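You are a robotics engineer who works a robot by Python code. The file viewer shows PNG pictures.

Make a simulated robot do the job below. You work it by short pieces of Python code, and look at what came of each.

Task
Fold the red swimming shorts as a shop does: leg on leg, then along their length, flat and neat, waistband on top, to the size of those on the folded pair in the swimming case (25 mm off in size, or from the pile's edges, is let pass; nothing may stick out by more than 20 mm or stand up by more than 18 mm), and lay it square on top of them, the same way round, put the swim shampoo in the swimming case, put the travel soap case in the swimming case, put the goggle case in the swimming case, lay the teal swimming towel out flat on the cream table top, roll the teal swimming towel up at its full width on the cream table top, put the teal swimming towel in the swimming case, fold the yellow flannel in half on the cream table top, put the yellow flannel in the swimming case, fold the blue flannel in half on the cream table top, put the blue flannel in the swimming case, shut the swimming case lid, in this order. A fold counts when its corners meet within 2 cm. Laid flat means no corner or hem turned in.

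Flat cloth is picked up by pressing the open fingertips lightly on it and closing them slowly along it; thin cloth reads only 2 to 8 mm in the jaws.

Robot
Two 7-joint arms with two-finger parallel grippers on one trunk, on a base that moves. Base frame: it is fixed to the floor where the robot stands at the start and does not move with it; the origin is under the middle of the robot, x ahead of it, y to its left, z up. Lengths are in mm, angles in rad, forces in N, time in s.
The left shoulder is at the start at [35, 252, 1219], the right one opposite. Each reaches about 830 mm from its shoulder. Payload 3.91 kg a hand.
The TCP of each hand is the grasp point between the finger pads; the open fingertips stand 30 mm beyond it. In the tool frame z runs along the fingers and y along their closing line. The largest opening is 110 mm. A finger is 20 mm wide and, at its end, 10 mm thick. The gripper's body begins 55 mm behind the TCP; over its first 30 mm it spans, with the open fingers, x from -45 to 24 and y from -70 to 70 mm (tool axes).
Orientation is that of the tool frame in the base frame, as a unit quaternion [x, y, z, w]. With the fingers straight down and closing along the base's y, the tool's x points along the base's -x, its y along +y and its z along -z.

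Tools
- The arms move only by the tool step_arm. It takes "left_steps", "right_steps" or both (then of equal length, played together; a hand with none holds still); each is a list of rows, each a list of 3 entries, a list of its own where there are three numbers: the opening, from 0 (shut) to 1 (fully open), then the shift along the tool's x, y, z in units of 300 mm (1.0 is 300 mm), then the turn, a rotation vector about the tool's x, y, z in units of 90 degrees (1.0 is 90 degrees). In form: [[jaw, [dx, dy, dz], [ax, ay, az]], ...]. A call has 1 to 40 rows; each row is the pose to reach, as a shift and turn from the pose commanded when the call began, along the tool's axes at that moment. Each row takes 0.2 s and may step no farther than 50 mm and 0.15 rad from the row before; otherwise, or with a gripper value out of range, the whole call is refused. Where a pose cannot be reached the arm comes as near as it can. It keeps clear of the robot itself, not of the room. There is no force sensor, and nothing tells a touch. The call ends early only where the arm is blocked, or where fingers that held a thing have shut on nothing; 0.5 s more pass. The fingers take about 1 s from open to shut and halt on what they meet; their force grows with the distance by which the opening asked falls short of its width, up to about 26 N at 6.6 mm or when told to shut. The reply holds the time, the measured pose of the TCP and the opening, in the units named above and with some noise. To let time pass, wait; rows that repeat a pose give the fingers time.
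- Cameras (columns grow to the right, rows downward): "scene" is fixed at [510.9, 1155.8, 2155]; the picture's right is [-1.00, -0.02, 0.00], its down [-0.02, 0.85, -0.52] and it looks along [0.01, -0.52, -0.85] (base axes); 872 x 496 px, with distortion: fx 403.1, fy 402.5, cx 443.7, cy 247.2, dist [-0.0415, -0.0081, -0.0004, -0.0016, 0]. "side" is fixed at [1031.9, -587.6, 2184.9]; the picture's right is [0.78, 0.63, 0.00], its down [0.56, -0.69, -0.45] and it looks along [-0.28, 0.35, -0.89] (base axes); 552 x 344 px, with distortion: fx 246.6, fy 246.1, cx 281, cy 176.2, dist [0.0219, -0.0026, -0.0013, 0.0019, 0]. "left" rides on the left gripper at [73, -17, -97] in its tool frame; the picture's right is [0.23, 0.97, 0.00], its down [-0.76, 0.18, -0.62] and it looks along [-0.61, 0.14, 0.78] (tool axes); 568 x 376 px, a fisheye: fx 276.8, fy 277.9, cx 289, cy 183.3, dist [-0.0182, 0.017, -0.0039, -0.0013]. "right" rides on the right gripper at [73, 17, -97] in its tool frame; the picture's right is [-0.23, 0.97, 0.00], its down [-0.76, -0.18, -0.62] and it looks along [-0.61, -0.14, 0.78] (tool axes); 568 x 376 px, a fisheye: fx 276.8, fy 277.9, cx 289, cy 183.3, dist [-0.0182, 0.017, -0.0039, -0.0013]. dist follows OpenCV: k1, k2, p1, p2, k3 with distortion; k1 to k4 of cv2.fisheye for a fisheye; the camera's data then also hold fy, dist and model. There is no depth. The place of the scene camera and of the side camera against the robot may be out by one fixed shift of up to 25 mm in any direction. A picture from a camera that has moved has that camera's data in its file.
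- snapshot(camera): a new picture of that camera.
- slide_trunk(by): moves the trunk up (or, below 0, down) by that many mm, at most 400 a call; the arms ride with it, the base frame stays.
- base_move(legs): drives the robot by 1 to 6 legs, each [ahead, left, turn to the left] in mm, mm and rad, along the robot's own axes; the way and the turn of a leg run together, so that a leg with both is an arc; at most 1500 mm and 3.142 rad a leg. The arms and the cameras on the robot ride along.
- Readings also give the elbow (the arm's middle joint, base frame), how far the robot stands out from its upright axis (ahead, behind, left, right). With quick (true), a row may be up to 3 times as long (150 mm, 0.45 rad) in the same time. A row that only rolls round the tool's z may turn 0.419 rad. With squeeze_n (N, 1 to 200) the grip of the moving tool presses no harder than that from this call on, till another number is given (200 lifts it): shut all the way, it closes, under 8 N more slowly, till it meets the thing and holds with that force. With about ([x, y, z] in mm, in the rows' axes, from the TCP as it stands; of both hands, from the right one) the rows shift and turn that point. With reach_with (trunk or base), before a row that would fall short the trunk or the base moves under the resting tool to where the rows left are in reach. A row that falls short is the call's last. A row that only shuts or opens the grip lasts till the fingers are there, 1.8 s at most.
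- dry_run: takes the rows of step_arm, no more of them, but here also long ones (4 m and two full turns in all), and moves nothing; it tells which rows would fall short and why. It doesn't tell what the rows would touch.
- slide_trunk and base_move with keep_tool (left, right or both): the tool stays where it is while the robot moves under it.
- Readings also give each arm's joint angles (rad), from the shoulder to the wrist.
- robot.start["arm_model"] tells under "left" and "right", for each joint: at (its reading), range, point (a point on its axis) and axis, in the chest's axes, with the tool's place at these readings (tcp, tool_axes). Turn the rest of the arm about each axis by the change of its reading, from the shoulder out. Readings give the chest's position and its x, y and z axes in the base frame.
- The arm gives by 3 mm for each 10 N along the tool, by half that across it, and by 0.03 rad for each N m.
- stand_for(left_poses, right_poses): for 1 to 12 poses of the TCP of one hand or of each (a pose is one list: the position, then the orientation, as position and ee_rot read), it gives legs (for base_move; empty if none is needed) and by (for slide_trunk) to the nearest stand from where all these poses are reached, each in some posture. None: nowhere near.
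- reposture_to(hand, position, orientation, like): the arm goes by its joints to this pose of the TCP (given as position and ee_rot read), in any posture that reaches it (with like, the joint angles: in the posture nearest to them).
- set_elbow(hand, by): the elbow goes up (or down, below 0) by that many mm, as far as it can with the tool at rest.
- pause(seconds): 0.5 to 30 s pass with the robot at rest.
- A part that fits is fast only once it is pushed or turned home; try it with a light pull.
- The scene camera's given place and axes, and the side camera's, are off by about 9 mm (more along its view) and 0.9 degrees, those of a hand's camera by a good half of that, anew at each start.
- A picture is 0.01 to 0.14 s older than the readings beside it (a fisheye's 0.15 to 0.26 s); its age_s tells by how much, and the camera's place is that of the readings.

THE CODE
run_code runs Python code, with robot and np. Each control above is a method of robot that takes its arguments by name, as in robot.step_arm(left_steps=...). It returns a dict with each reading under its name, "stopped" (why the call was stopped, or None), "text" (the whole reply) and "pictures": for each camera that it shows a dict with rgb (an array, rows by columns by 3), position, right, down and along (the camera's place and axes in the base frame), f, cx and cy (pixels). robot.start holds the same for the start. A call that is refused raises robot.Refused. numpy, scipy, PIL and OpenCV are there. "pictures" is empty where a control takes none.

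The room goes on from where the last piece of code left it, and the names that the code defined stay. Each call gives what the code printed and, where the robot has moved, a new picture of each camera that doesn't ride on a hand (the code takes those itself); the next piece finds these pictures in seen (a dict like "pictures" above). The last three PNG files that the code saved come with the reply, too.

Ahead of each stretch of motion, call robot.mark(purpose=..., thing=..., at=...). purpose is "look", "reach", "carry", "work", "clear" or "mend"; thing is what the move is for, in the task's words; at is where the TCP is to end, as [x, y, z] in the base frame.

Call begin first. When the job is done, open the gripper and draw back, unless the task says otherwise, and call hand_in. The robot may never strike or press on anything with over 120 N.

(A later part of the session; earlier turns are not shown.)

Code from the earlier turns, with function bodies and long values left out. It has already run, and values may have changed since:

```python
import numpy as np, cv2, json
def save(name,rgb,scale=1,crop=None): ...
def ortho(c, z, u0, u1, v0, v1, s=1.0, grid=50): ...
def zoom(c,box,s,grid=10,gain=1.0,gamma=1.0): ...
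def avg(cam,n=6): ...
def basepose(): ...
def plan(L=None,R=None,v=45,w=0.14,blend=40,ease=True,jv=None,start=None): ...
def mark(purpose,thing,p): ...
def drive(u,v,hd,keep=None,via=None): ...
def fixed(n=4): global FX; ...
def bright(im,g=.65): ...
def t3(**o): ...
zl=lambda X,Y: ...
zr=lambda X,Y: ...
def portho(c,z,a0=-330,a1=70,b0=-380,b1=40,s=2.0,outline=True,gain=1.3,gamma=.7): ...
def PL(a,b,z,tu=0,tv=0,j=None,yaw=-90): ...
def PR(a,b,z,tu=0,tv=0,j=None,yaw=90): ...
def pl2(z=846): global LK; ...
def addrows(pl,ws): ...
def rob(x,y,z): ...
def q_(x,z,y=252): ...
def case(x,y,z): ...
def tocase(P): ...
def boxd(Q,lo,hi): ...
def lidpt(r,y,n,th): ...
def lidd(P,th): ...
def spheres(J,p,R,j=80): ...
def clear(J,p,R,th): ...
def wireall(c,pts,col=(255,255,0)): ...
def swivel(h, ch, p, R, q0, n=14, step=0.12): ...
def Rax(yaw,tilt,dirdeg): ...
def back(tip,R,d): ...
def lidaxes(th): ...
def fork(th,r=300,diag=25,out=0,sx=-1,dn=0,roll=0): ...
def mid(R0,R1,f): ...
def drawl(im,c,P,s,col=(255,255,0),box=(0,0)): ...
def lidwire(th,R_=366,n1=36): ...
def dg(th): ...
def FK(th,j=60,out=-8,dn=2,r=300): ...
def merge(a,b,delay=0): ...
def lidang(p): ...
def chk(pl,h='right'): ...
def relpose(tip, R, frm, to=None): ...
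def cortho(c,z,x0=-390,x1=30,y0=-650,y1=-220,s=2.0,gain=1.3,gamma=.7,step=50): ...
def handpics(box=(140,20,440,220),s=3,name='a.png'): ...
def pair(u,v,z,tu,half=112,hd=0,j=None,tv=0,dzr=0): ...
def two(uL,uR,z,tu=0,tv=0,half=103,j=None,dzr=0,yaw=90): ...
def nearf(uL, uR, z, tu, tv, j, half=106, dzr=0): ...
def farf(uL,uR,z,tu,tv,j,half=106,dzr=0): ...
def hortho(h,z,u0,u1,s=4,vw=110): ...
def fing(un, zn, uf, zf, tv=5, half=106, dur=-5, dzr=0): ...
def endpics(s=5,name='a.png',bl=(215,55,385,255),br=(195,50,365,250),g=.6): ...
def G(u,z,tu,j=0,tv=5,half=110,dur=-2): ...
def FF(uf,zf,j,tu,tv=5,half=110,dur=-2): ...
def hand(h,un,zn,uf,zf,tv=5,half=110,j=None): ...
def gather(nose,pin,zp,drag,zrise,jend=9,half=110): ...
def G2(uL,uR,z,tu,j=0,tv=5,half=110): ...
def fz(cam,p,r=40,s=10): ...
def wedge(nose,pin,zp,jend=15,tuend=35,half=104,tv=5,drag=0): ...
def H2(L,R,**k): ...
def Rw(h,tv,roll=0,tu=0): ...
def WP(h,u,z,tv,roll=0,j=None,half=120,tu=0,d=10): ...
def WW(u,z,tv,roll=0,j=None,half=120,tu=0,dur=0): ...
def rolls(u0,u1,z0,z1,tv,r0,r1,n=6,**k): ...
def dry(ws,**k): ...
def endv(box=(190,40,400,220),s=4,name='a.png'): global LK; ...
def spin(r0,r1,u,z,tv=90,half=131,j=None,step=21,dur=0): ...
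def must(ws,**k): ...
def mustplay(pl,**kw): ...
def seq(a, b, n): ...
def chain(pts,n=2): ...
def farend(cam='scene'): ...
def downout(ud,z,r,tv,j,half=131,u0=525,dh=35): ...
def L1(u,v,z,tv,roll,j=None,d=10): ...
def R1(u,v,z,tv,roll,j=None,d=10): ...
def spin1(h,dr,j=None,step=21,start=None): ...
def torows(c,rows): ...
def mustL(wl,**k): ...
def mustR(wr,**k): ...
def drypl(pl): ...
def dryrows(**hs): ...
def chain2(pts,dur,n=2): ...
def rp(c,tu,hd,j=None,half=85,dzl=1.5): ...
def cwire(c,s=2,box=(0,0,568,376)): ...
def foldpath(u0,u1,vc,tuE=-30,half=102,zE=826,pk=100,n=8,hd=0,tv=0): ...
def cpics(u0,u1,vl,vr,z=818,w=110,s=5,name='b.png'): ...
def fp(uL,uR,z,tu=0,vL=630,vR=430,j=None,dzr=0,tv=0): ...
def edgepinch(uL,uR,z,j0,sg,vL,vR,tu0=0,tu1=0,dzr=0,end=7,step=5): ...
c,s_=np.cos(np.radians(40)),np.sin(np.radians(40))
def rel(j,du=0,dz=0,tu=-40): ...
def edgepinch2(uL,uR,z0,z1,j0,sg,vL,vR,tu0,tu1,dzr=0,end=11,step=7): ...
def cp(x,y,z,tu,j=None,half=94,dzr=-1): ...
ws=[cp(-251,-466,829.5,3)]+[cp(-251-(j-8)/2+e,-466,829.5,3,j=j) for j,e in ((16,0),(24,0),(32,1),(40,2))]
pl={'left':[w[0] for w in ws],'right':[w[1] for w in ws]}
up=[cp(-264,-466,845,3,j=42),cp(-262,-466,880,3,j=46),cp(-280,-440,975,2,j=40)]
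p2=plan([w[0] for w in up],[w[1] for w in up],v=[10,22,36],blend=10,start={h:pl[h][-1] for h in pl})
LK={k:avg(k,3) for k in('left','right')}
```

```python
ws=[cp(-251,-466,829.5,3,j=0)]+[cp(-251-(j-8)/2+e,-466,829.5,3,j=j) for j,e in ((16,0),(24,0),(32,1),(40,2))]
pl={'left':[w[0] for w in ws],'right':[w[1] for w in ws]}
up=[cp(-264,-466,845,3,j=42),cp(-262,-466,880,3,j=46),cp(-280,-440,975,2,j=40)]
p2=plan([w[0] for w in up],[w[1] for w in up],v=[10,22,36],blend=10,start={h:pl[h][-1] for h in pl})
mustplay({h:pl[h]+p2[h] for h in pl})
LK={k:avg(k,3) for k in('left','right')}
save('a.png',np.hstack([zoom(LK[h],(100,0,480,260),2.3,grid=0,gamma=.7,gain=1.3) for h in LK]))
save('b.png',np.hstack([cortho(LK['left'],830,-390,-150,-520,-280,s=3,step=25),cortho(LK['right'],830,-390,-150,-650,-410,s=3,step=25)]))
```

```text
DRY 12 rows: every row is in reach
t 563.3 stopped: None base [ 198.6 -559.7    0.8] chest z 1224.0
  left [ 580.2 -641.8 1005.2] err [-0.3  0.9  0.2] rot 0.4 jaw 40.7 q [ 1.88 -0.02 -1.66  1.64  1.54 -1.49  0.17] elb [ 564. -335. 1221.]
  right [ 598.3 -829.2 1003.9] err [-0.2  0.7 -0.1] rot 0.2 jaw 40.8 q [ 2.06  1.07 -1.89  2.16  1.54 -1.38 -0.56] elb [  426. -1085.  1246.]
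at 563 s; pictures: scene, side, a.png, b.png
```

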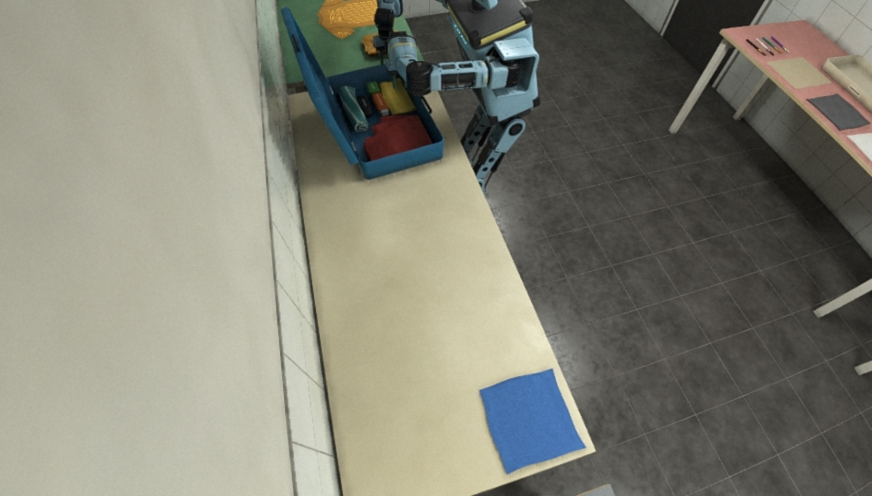

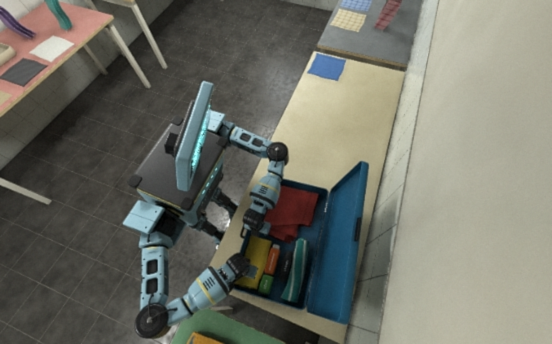

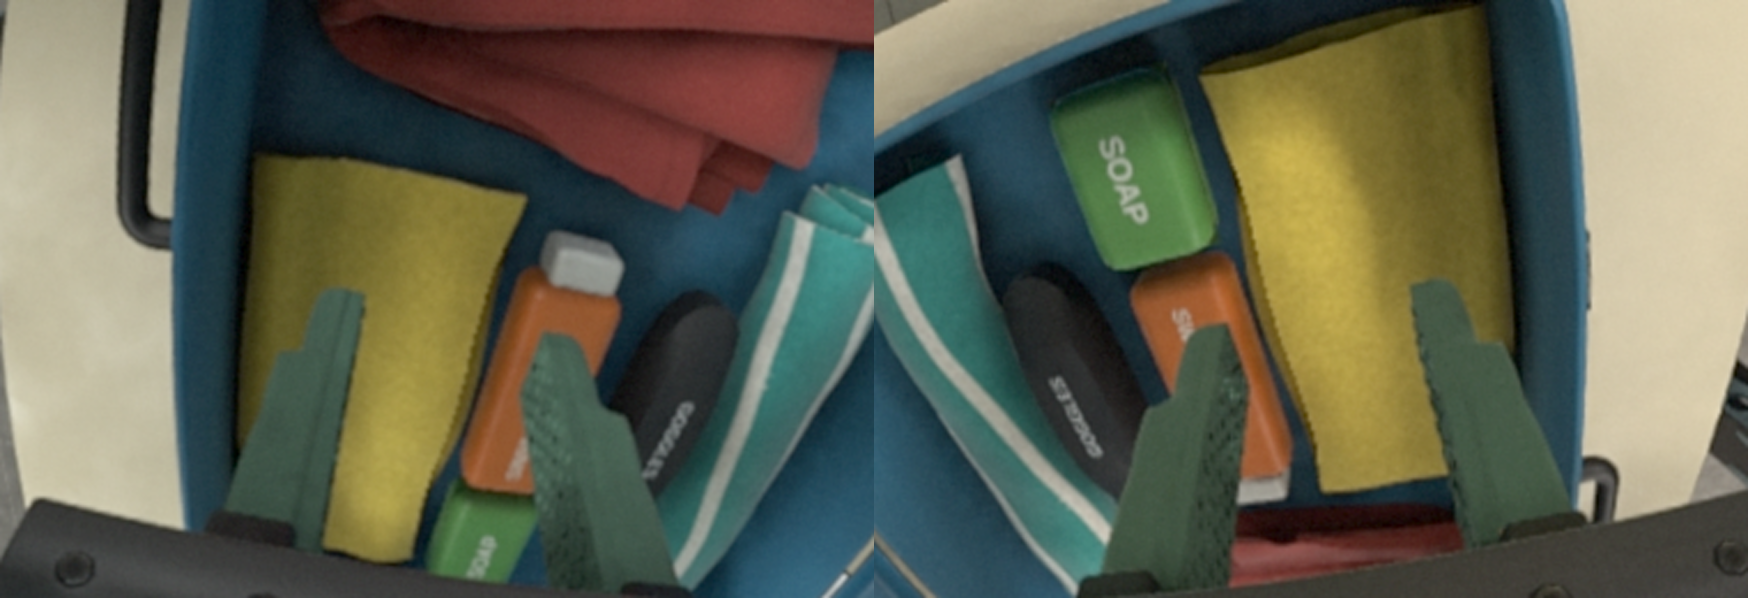

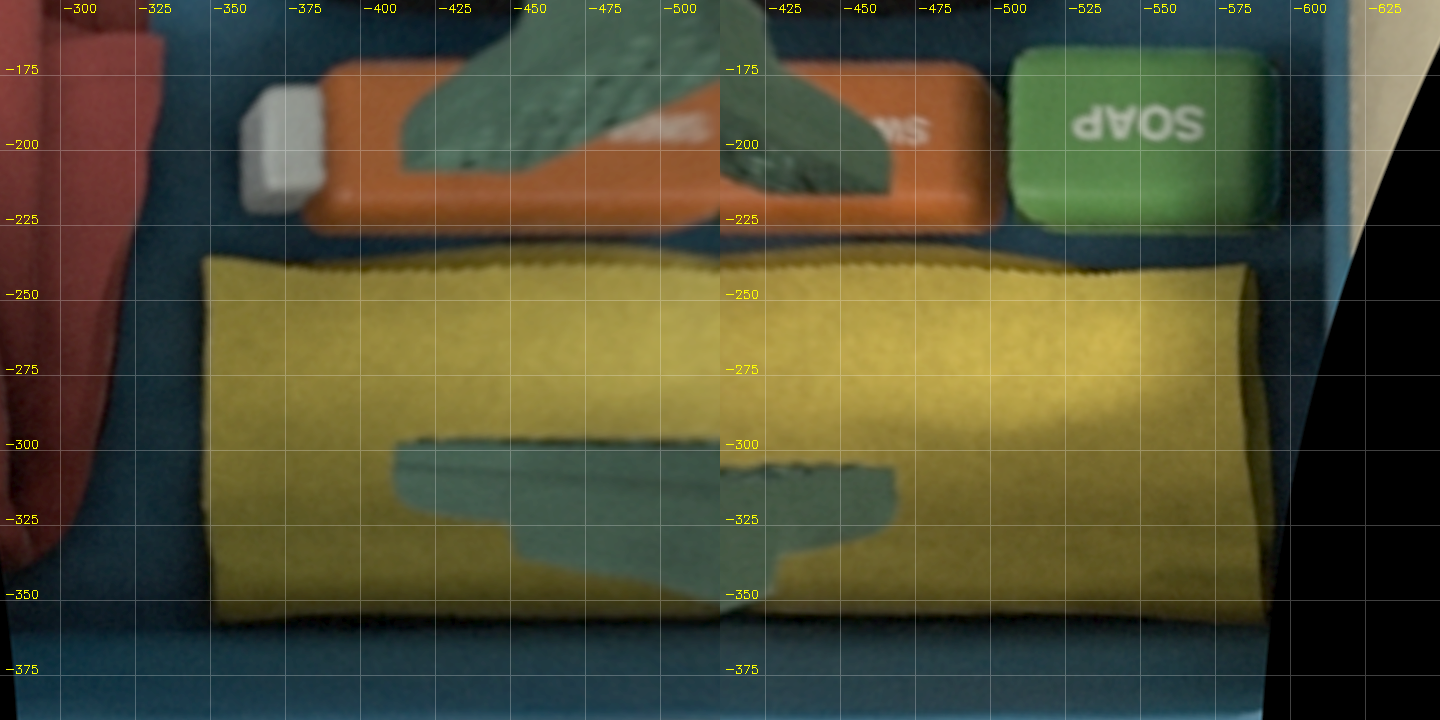

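```python
mark('reach','blue flannel',(412,807,847))
drive(172,808,0)
must([pair(413,807,862,0,half=101,j=32)],v=38)
fixed(3);LK={k:avg(k,3) for k in('left','right')}
save('a.png',np.hstack([zoom(LK[h],(0,0,568,376),1.6,grid=0,gamma=.8,gain=1.1) for h in LK]))
cpics(360,470,935,685,w=150,z=820)
```

```text
time: 578.7
left_position: [330.8, 762.9, 1005.1]
left_ee_rot: [0.553, 0.833, 0.018, 0.011]
left_opening: 40.7
left_joint angles: [1.876, -0.016, -1.655, 1.641, 1.539, -1.494, 0.168]
left_elbow: [222.8, 1050.0, 1220.9]
right_position: [404.6, 589.8, 1004.3]
right_ee_rot: [0.833, -0.553, 0.011, -0.015]
right_opening: 40.8
right_joint angles: [2.063, 1.07, -1.887, 2.164, 1.539, -1.382, -0.565]
right_elbow: [317.0, 293.9, 1246.2]
trunk travel left (down, up): [-473.0, 42.0]
robot x, y, heading: [-52.9, 728.3, 0.317]
stands out: [450.0, 280.0, 310.0, 600.0]
chest position: [-42.2, 733.7, 1224.1]
chest axes: [[0.9091, 0.3021, -0.2869], [-0.3153, 0.949, 0.0], [0.2723, 0.0905, 0.9579]]
stopped in leg 1: the robot was blocked (the scanner: something stands in the base's way); the commanded pose is now the measured one
t 578.7 stopped: stopped in leg 1: the robot was blocked (the scanner: something stands in the base's way); the commanded pose is now the measured one base [177.7 708.3  -0.1] chest z 1224.1
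  left [ 552.9  621.1 1005.1] err [0. 0. 0.] rot 0.0 jaw 40.7 q [ 1.88 -0.02 -1.66  1.64  1.54 -1.49  0.17] elb [ 540.  928. 1221.]
  right [ 568.8  433.6 1004.3] err [0. 0. 0.] rot 0.0 jaw 40.8 q [ 2.06  1.07 -1.89  2.16  1.54 -1.38 -0.56] elb [ 393.  180. 1246.]
DRY 10 rows: left hand would fall short: row 10 (row 10: joint 4 at its end (1 is at the shoulder); short by 9.0 mm and 0.0 rad; no clear posture reaches the last pose from here; it does with the base 0.0 mm ahead and 100.0 to the left; it does with the tool turned by [-0.087, 0.244, 0.0] rad about the base axes; with reach_with the robot looks for a place from which the rows are in reach)
Traceback (most recent call last):
  File "code209", line 3, in <module>
    must([pair(413,807,862,0,half=101,j=32)],v=38)
    ~~~~^^^^^^^^^^^^^^^^^^^^^^^^^^^^^^^^^^^^^^^^^^
  File "code152", line 2, in must
    if not go(ws,**k): raise RuntimeError('not in reach: nothing moved')
                       ^^^^^^^^^^^^^^^^^^^^^^^^^^^^^^^^^^^^^^^^^^^^^^^^^
RuntimeError: not in reach: nothing moved
at 579 s; pictures: scene, side
```

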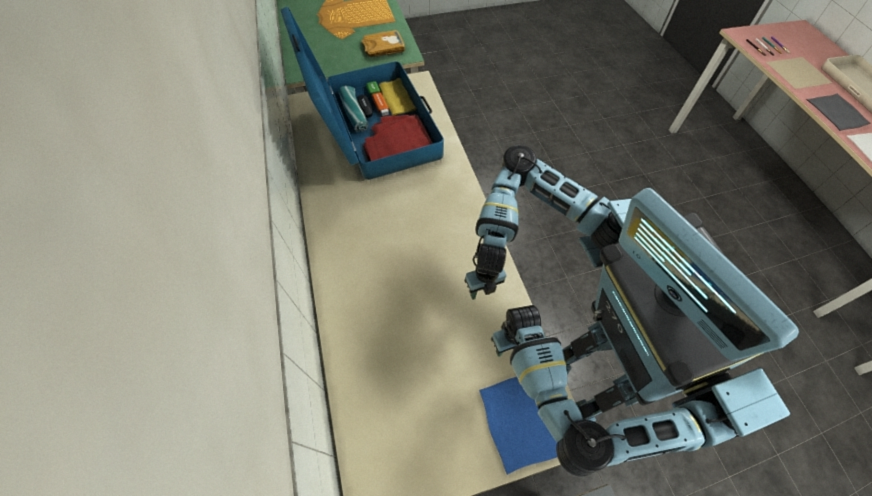

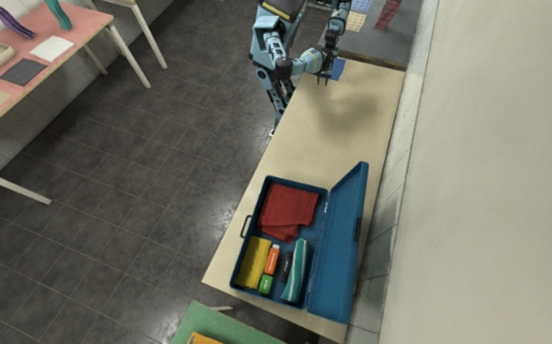

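```python
b=basepose()
def relws(ws,stand):
    out=[]
    for w in ws:
        o=[]
        for p,R,j in w:
            q,R2=relpose(p,R,stand);o.append((q,R2,j))
        out.append(tuple(o))
    return out
def blueseq(tuE):
    a,c_=907,707
    return [fp(413,413,855,0,a,c_,32),fp(413,413,817,0,a,c_),fp(400,400,817,4,a,c_,0)]+[fp(u,u,z,tu*tuE/-40,a,c_) for u,z,tu in [(408,838,0),(450,886,-10),(495,920,-20),(542,888,-32),(570,853,-40),(582,832,-40),(586,845,-40),(615,860,-32),(622,872,-22)]]
for st in [(b[0],b[1],12),(b[0],b[1],15),(b[0],b[1],18),(165,b[1],10),(155,b[1],8),(160,b[1]+10,8)]:
    for tuE in(-40,-33):
        ws=relws(blueseq(tuE),st)
        print(np.round(st),tuE,drypl(plan([w[0] for w in ws],[w[1] for w in ws],v=30,blend=0))[:150].replace('\n',' | '))
```

```text
[178. 708.  12.] -40 every row is in reach
[178. 708.  12.] -33 every row is in reach
[178. 708.  15.] -40 every row is in reach
[178. 708.  15.] -33 every row is in reach
[178. 708.  18.] -40 every row is in reach
[178. 708.  18.] -33 every row is in reach
[165. 708.  10.] -40 every row is in reach
[165. 708.  10.] -33 every row is in reach
[155. 708.   8.] -40 every row is in reach
[155. 708.   8.] -33 every row is in reach
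[160. 718.   8.] -40 every row is in reach
[160. 718.   8.] -33 every row is in reach
at 579 s; pictures: scene, side
```

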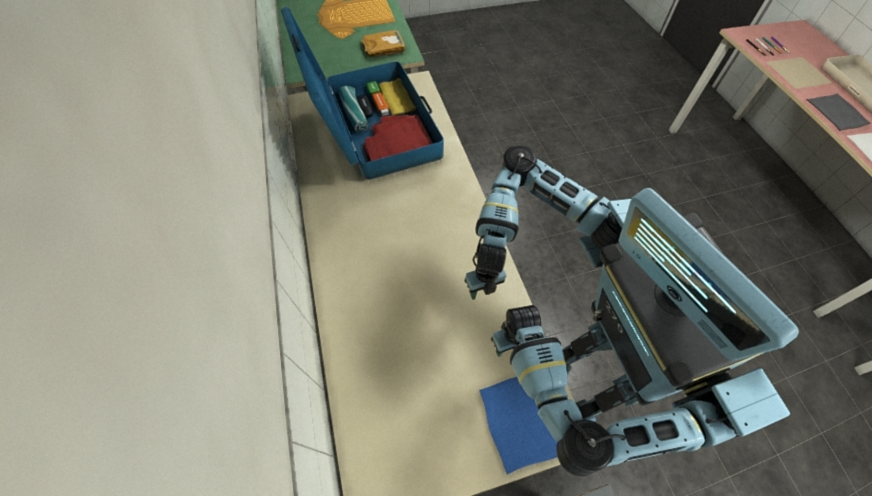

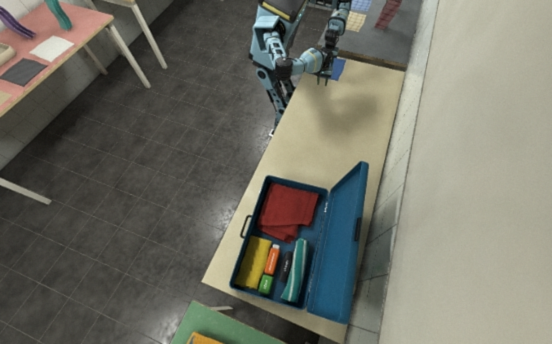

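```python
drive(165,704,11)
must([pair(413,807,858,0,half=101,j=32)],v=38)
fixed(3);LK={k:avg(k,3) for k in('left','right')}
save('a.png',np.hstack([zoom(LK[h],(0,0,568,376),1.6,grid=0,gamma=.8,gain=1.1) for h in LK]))
cpics(360,470,935,685,w=150,z=820)
```

```text
t 580.1 stopped: None base [160.5 707.4  11.3] chest z 1223.9
  left [ 550.4  691.1 1005.4] err [0. 0. 0.] rot 0.0 jaw 40.7 q [ 1.88 -0.02 -1.66  1.64  1.54 -1.49  0.17] elb [ 480.  990. 1221.]
  right [ 601.9  510.2 1004.5] err [0. 0. 0.] rot 0.0 jaw 40.8 q [ 2.06  1.07 -1.89  2.16  1.54 -1.38 -0.56] elb [ 477.  228. 1246.]
DRY 9 rows: every row is in reach
t 582.4 stopped: None base [160.5 707.4  11.3] chest z 1224.4
  left [412.6 908.1 887.8] err [-0.4  0.1 -0.2] rot 0.3 jaw 31.7 q [ 1.72  0.7  -1.97  2.34  1.15 -1.3  -0.04] elb [ 372. 1201. 1170.]
  right [413.  705.8 887.5] err [ 0.  -0.2 -0.5] rot 0.3 jaw 31.8 q [ 1.68  0.32 -1.93  2.27  1.16 -1.38  0.65] elb [ 571.  452. 1150.]
at 582 s; pictures: scene, side, a.png, b.png
```

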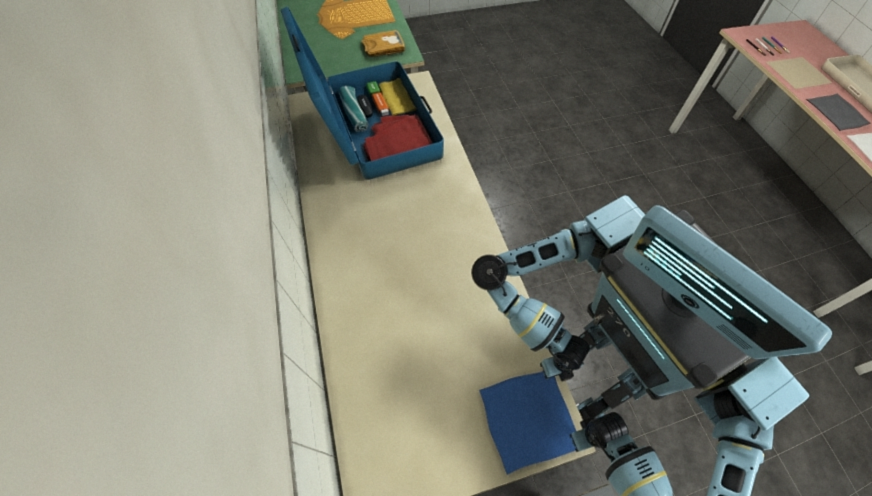

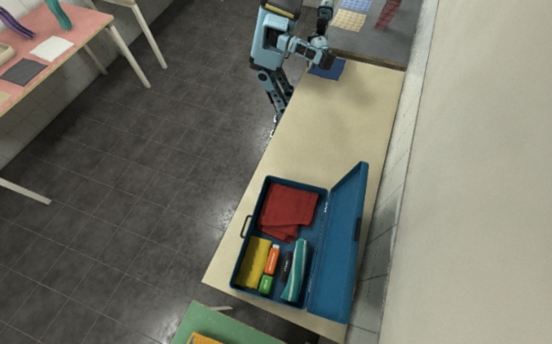

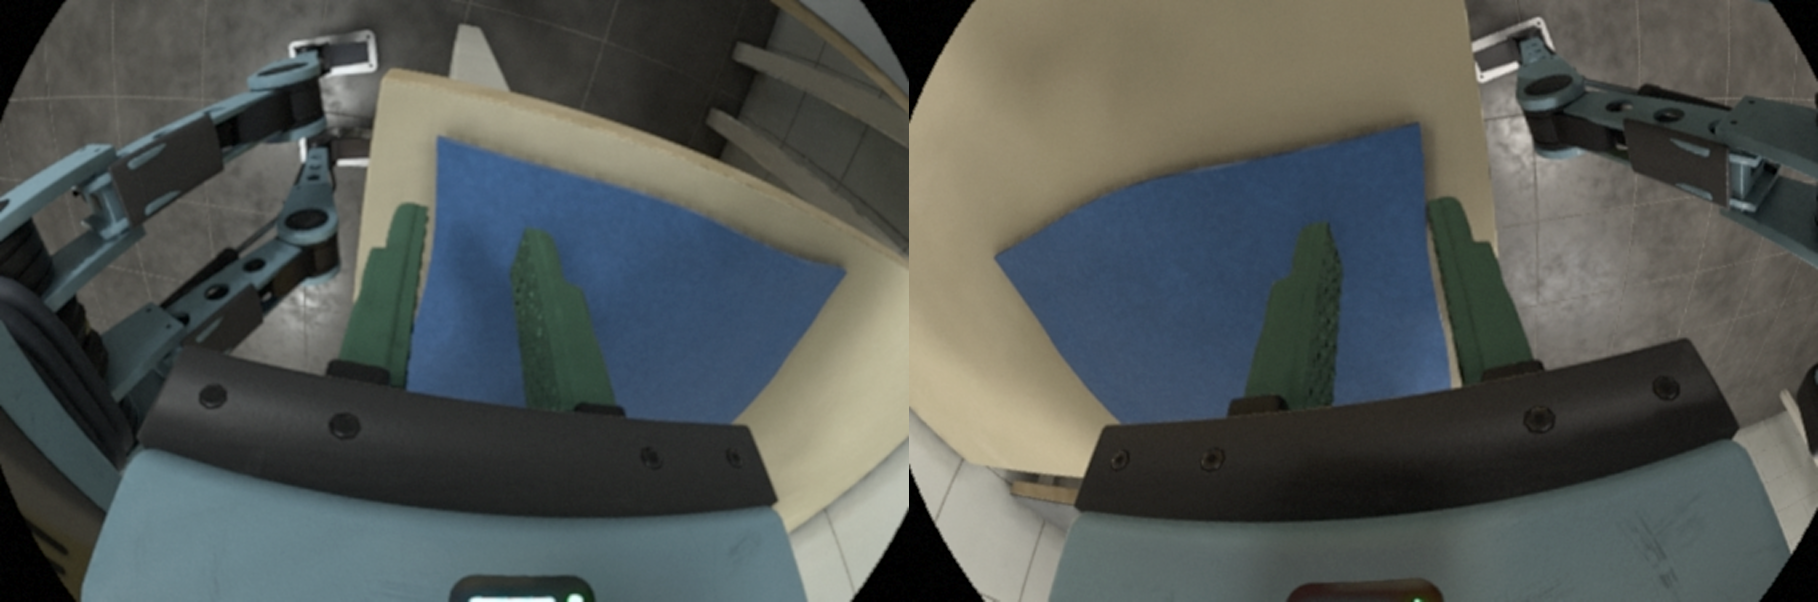

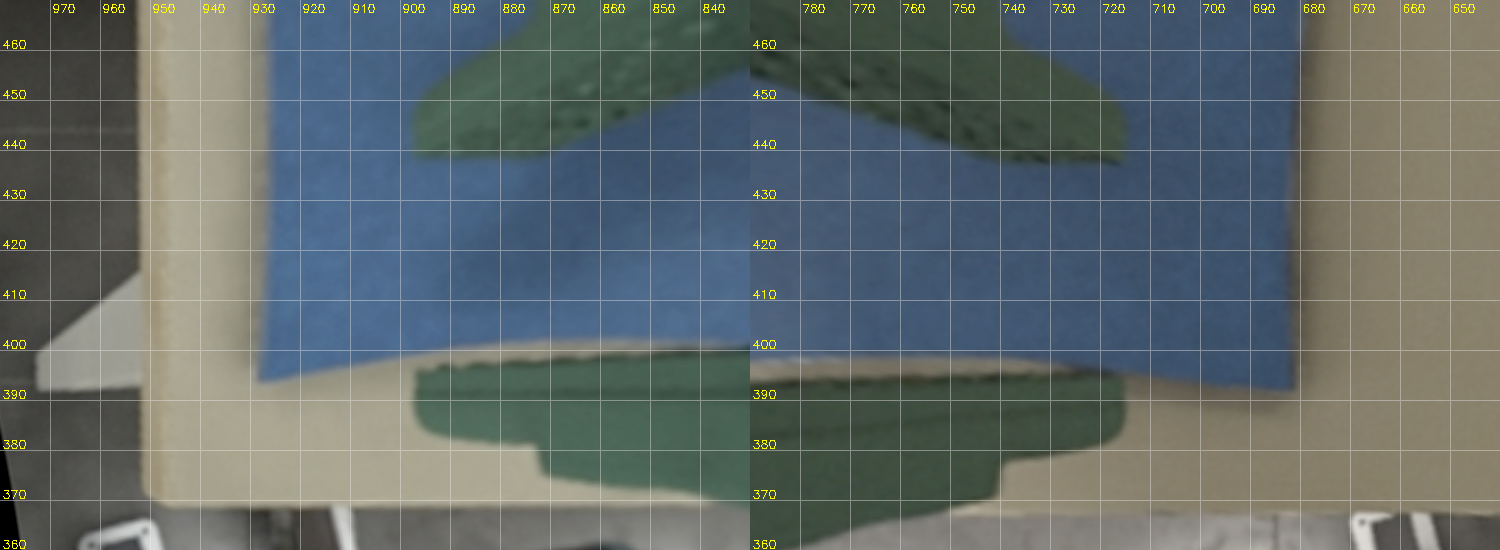

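```python
vL,vR=906,704
must([fp(413.5,411.5,828,2,vL,vR),fp(413.5,411.5,817.5,3,vL,vR,dzr=-1)],v=[20,8],blend=3)
mark('work','blue flannel',(610,805,850))
pl=edgepinch(413.5,411.5,817.5,32,-1,vL,vR,3,4,dzr=-1)
for h in pl: pl[h].append(pl[h][-1])
mustplay(pl)
endv(box=(190,60,400,220),s=4,name='a.png')
fixed(3);save('b.png',bright(ortho(FX['scene'],819,360,700,640,990,s=2.5,grid=50)))
```

```text
DRY 4 rows: every row is in reach
t 583.4 stopped: None base [160.4 707.4  11.3] chest z 1224.5
  left [411.7 905.3 851.5] err [-0.3 -0.7  4. ] rot 0.3 jaw 31.7 q [ 1.66  0.66 -2.04  2.3   0.98 -1.27  0.02] elb [ 375. 1193. 1149.]
  right [409.4 704.2 851.2] err [-0.5  0.2  4.7] rot 0.4 jaw 31.4 q [ 1.61  0.29 -2.01  2.23  1.02 -1.37  0.68] elb [ 565.  458. 1127.]
DRY 6 rows: every row is in reach
t 584.8 stopped: None base [160.5 707.4  11.3] chest z 1224.1
  left [400.6 904.2 851.6] err [ 1.6 -1.8  4.2] rot 0.9 jaw 3.9 q [ 1.64  0.68 -2.05  2.35  0.91 -1.28  0.06] elb [ 370. 1196. 1144.]
  right [398.4 705.9 850.9] err [1.5 1.9 4.5] rot 0.7 jaw 4.1 q [ 1.6   0.26 -2.02  2.26  0.97 -1.41  0.74] elb [ 564.  468. 1120.]
at 585 s; pictures: scene, side, a.png, b.png
```

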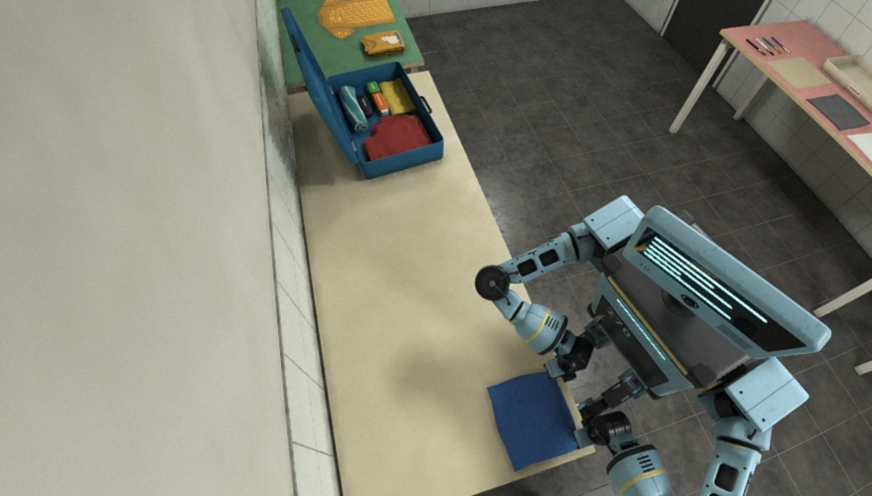

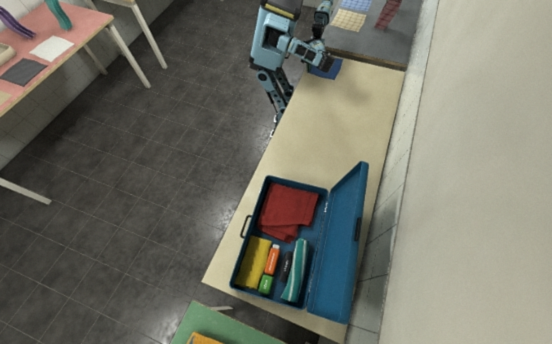

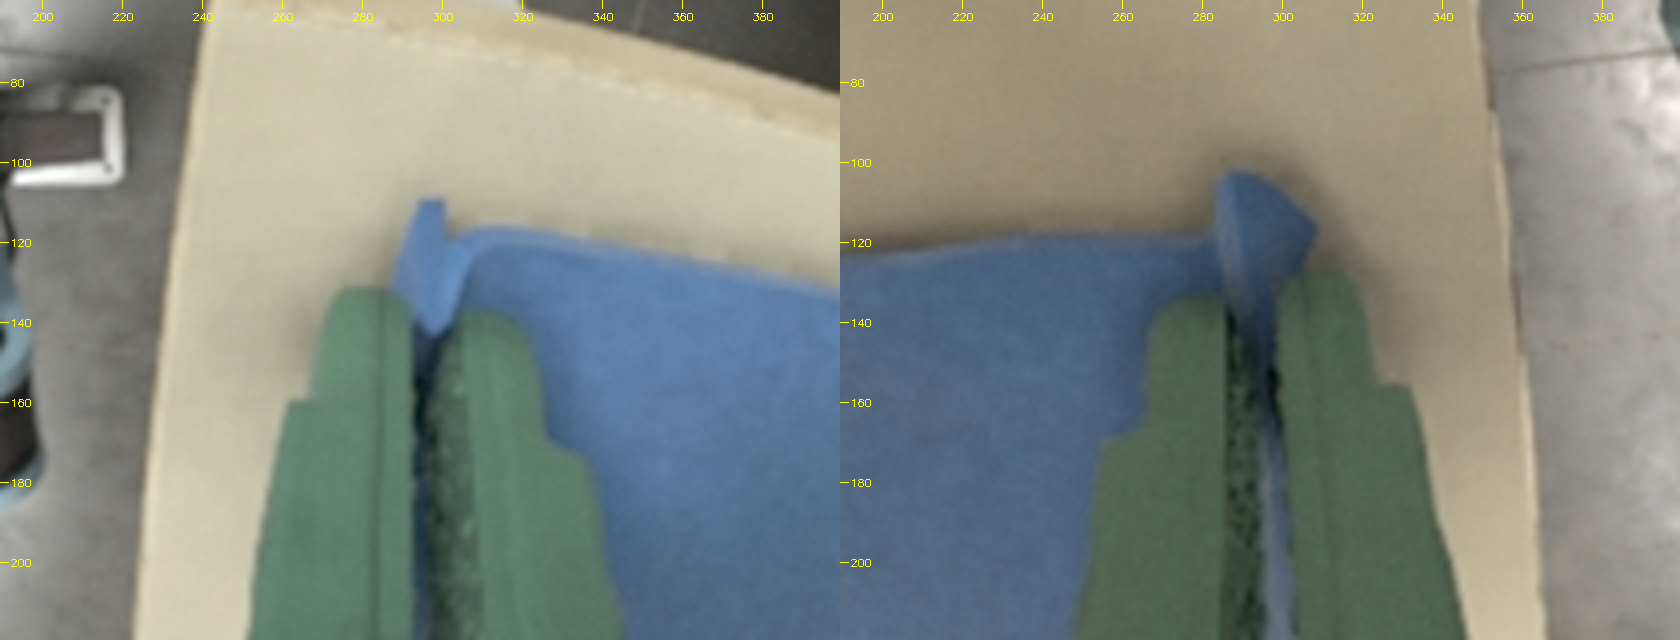

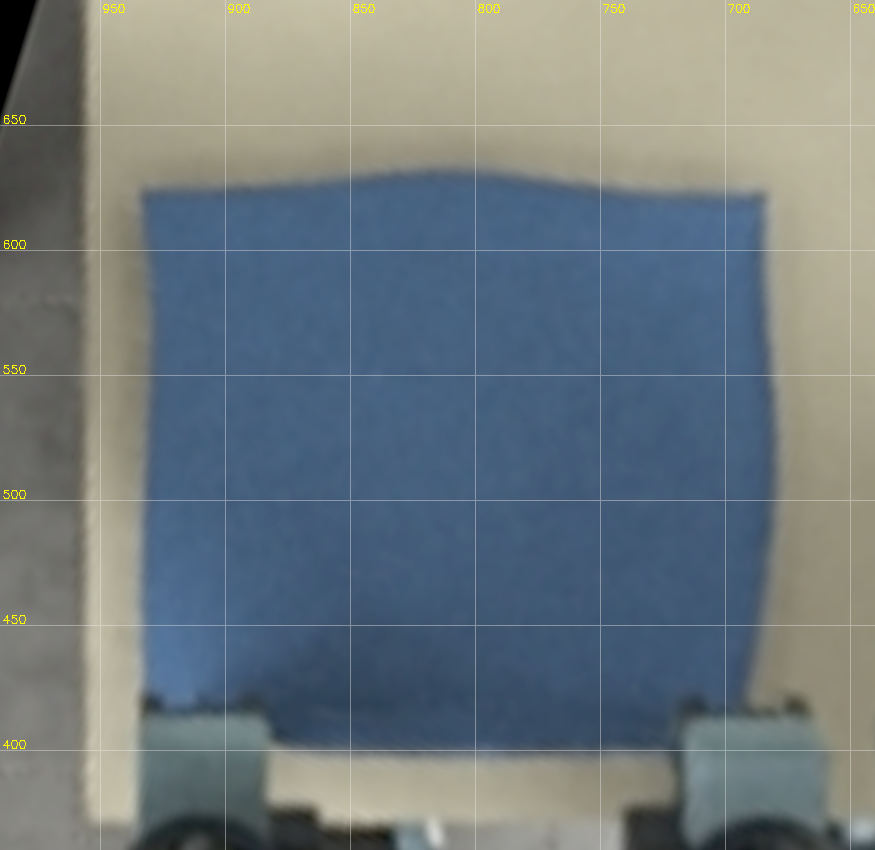

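```python
P=[(409,838,0),(451,886,-10),(496,920,-20),(543,888,-32),(571,853,-40)]
ws=[fp(u+1,u-1,z,tu,vL+.5,vR-.5) for u,z,tu in P]
must(ws,v=24,blend=30)
fixed(3);LK={k:avg(k,3) for k in('left','right')}
save('a.png',np.hstack([zoom(LK[h],(100,20,480,280),2.3,grid=0,gamma=.7,gain=1.2) for h in LK]))
cpics(480,660,935,685,w=150,z=820)
```

```text
DRY 12 rows: every row is in reach
t 587.7 stopped: None base [160.4 707.4  11.3] chest z 1223.4
  left [591.1 904.8 876.3] err [-0.2 -1.7  0.3] rot 0.5 jaw 2.8 q [ 1.64  0.14 -1.84  0.91  1.96 -1.78 -1.01] elb [ 460. 1041. 1134.]
  right [589.6 704.3 876.3] err [0.3 0.8 0.3] rot 0.3 jaw 4.0 q [ 1.58  0.32 -1.72  1.22  2.01 -1.58 -0.52] elb [ 565.  451. 1123.]
at 588 s; pictures: scene, side, a.png, b.png
```

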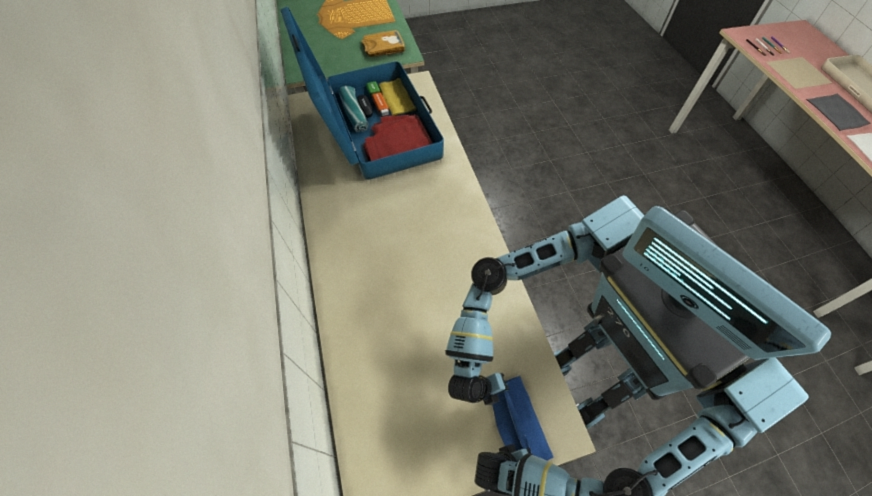

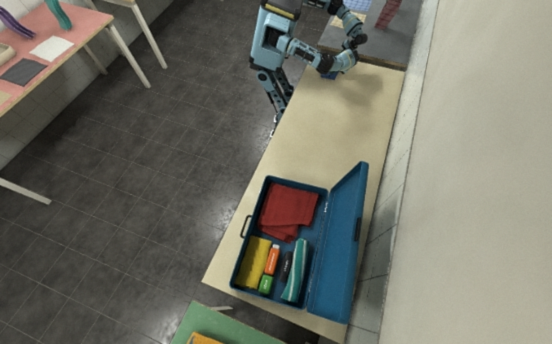

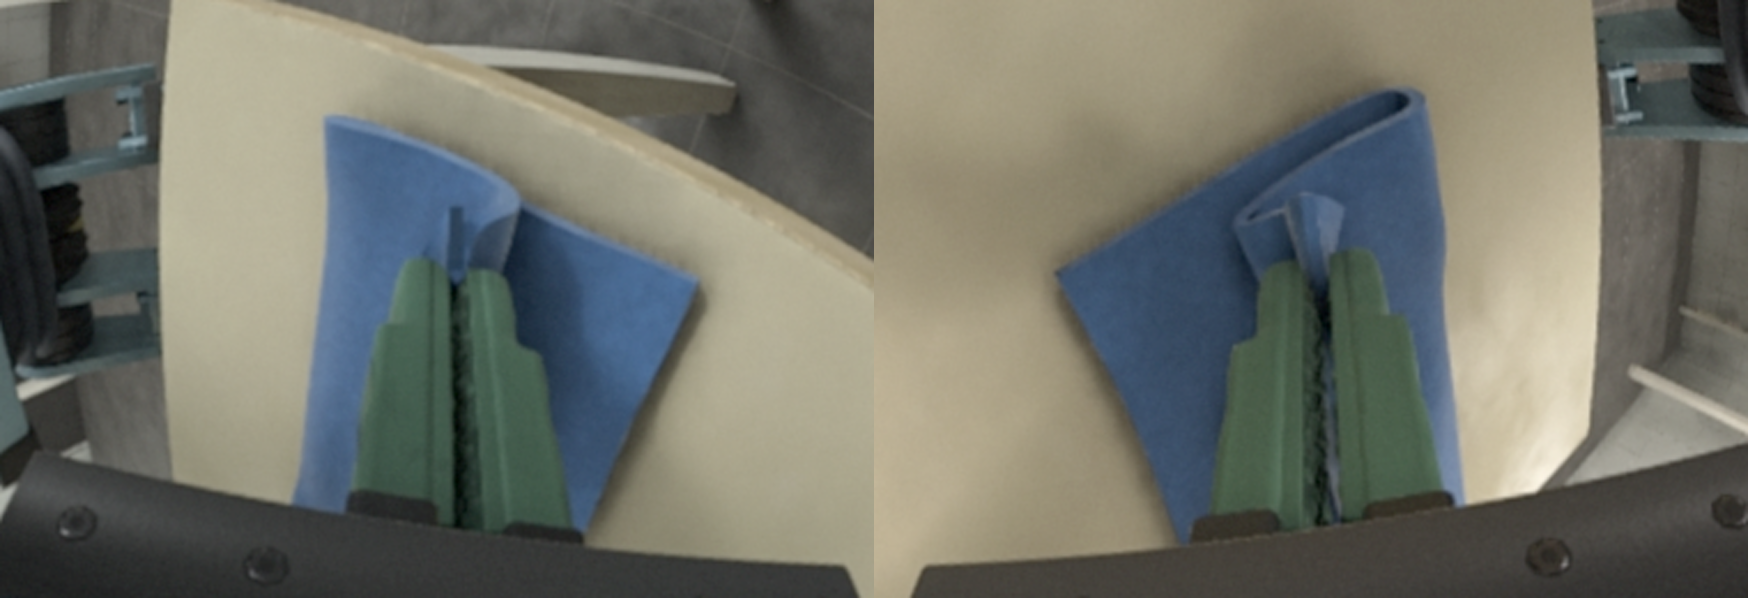

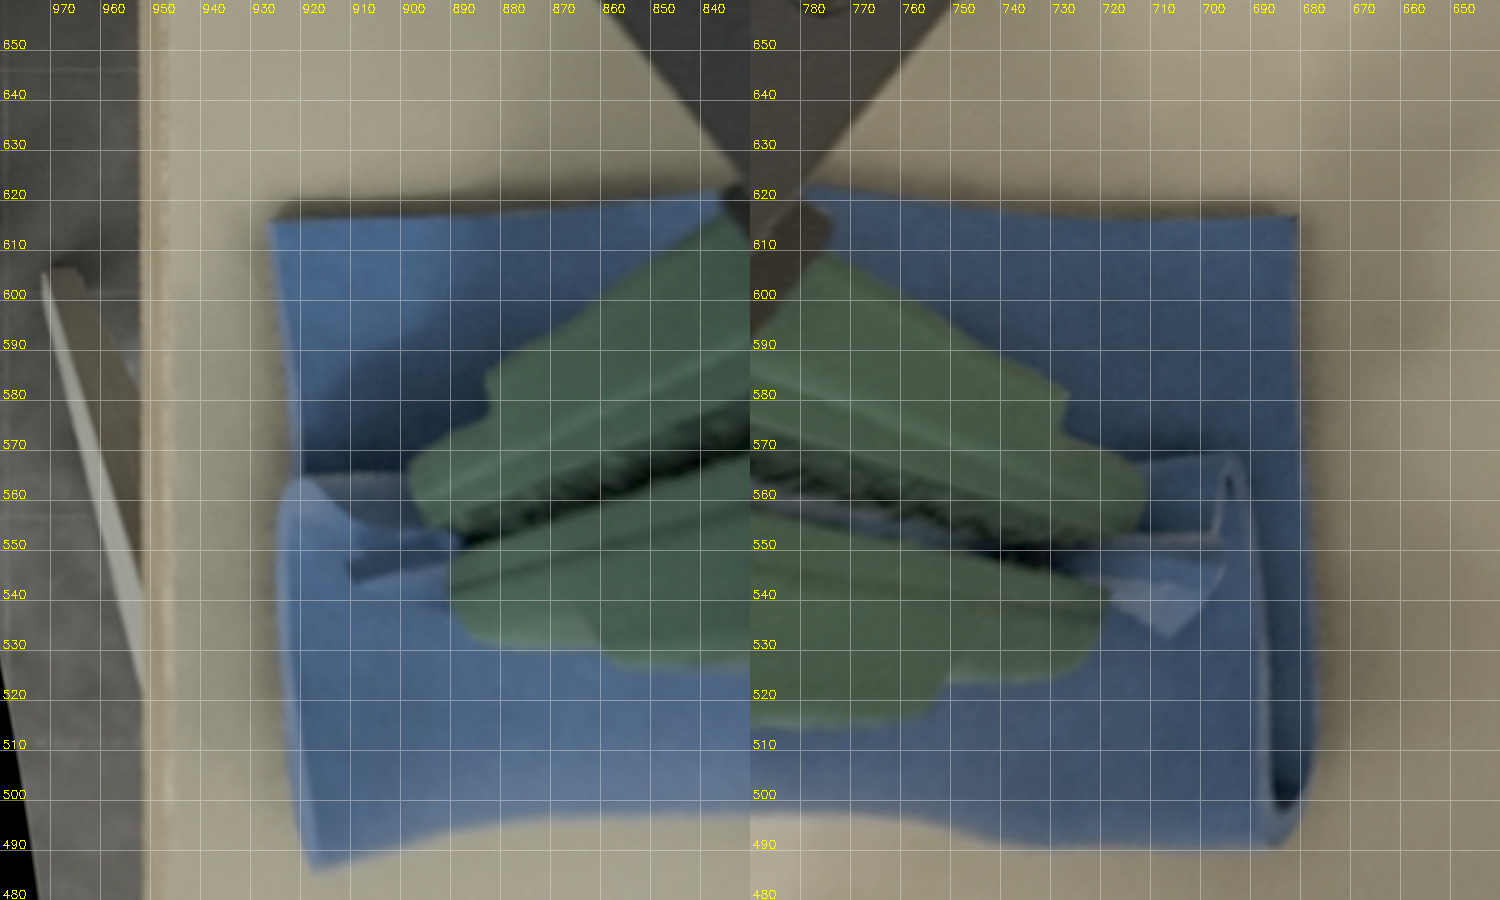

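```python
uL,uR=582,584.5;aL,aR=904.5,702.5
def rel(j,du=0,dz=0,tu=-40): 
    d=(j-5)/2;return fp(uL-c*d+du,uR-c*d+du,832+s_*d+dz,tu,aL,aR,j,dzr=-1)
ws=[rel(16),rel(30),rel(32,14,5,-38),rel(32,42,18,-30),rel(36,48,28,-20)]
w0=fp(uL,uR,832,-40,aL,aR,dzr=-1)
print(drypl(plan([w[0] for w in [w0]+ws],[w[1] for w in [w0]+ws],v=10,blend=0)))
c,s_=np.cos(np.radians(40)),np.sin(np.radians(40))
ws=[rel(16),rel(30),rel(32,14,5,-38),rel(32,42,18,-30),rel(36,48,28,-20)]
t_=drypl(plan([w[0] for w in [w0]+ws],[w[1] for w in [w0]+ws],v=10,blend=0));print(t_);assert 'every row' in t_
must([w0],v=14)
mark('clear','blue flannel',(625,803,890))
mustplay(plan([w[0] for w in ws],[w[1] for w in ws],v=[8,8,10,16,18],jv=9,blend=4))
fixed(3);LK={k:avg(k,3) for k in('left','right')}
save('a.png',np.hstack([zoom(LK[h],(100,20,480,280),2.3,grid=0,gamma=.7,gain=1.2) for h in LK]))
cpics(480,660,935,685,w=150,z=823)
```

```text
every row is in reach
every row is in reach
DRY 3 rows: every row is in reach
t 588.9 stopped: None base [160.4 707.4  11.3] chest z 1223.4
  left [601.  903.4 854.6] err [-0.3 -1.1 -0.4] rot 0.5 jaw 2.8 q [ 1.59  0.07 -1.84  0.74  1.93 -1.79 -1.09] elb [ 461. 1016. 1119.]
  right [603.2 704.1 855.3] err [-0.6  1.6  1.3] rot 0.2 jaw 4.0 q [ 1.55  0.27 -1.72  1.09  2.   -1.6  -0.6 ] elb [ 561.  467. 1111.]
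DRY 9 rows: every row is in reach
t 591.1 stopped: None base [160.5 707.4  11.3] chest z 1224.4
  left [628.  904.9 897.1] err [-0.4  0.4 -1.1] rot 0.2 jaw 34.8 q [ 1.74  0.26 -1.83  1.17  1.81 -1.52 -0.88] elb [ 455. 1078. 1171.]
  right [630.6 702.5 897.2] err [-0.3  0.   0. ] rot 0.3 jaw 35.5 q [ 1.7   0.38 -1.76  1.4   1.8  -1.42 -0.4 ] elb [ 572.  433. 1161.]
at 591 s; pictures: scene, side, a.png, b.png
```

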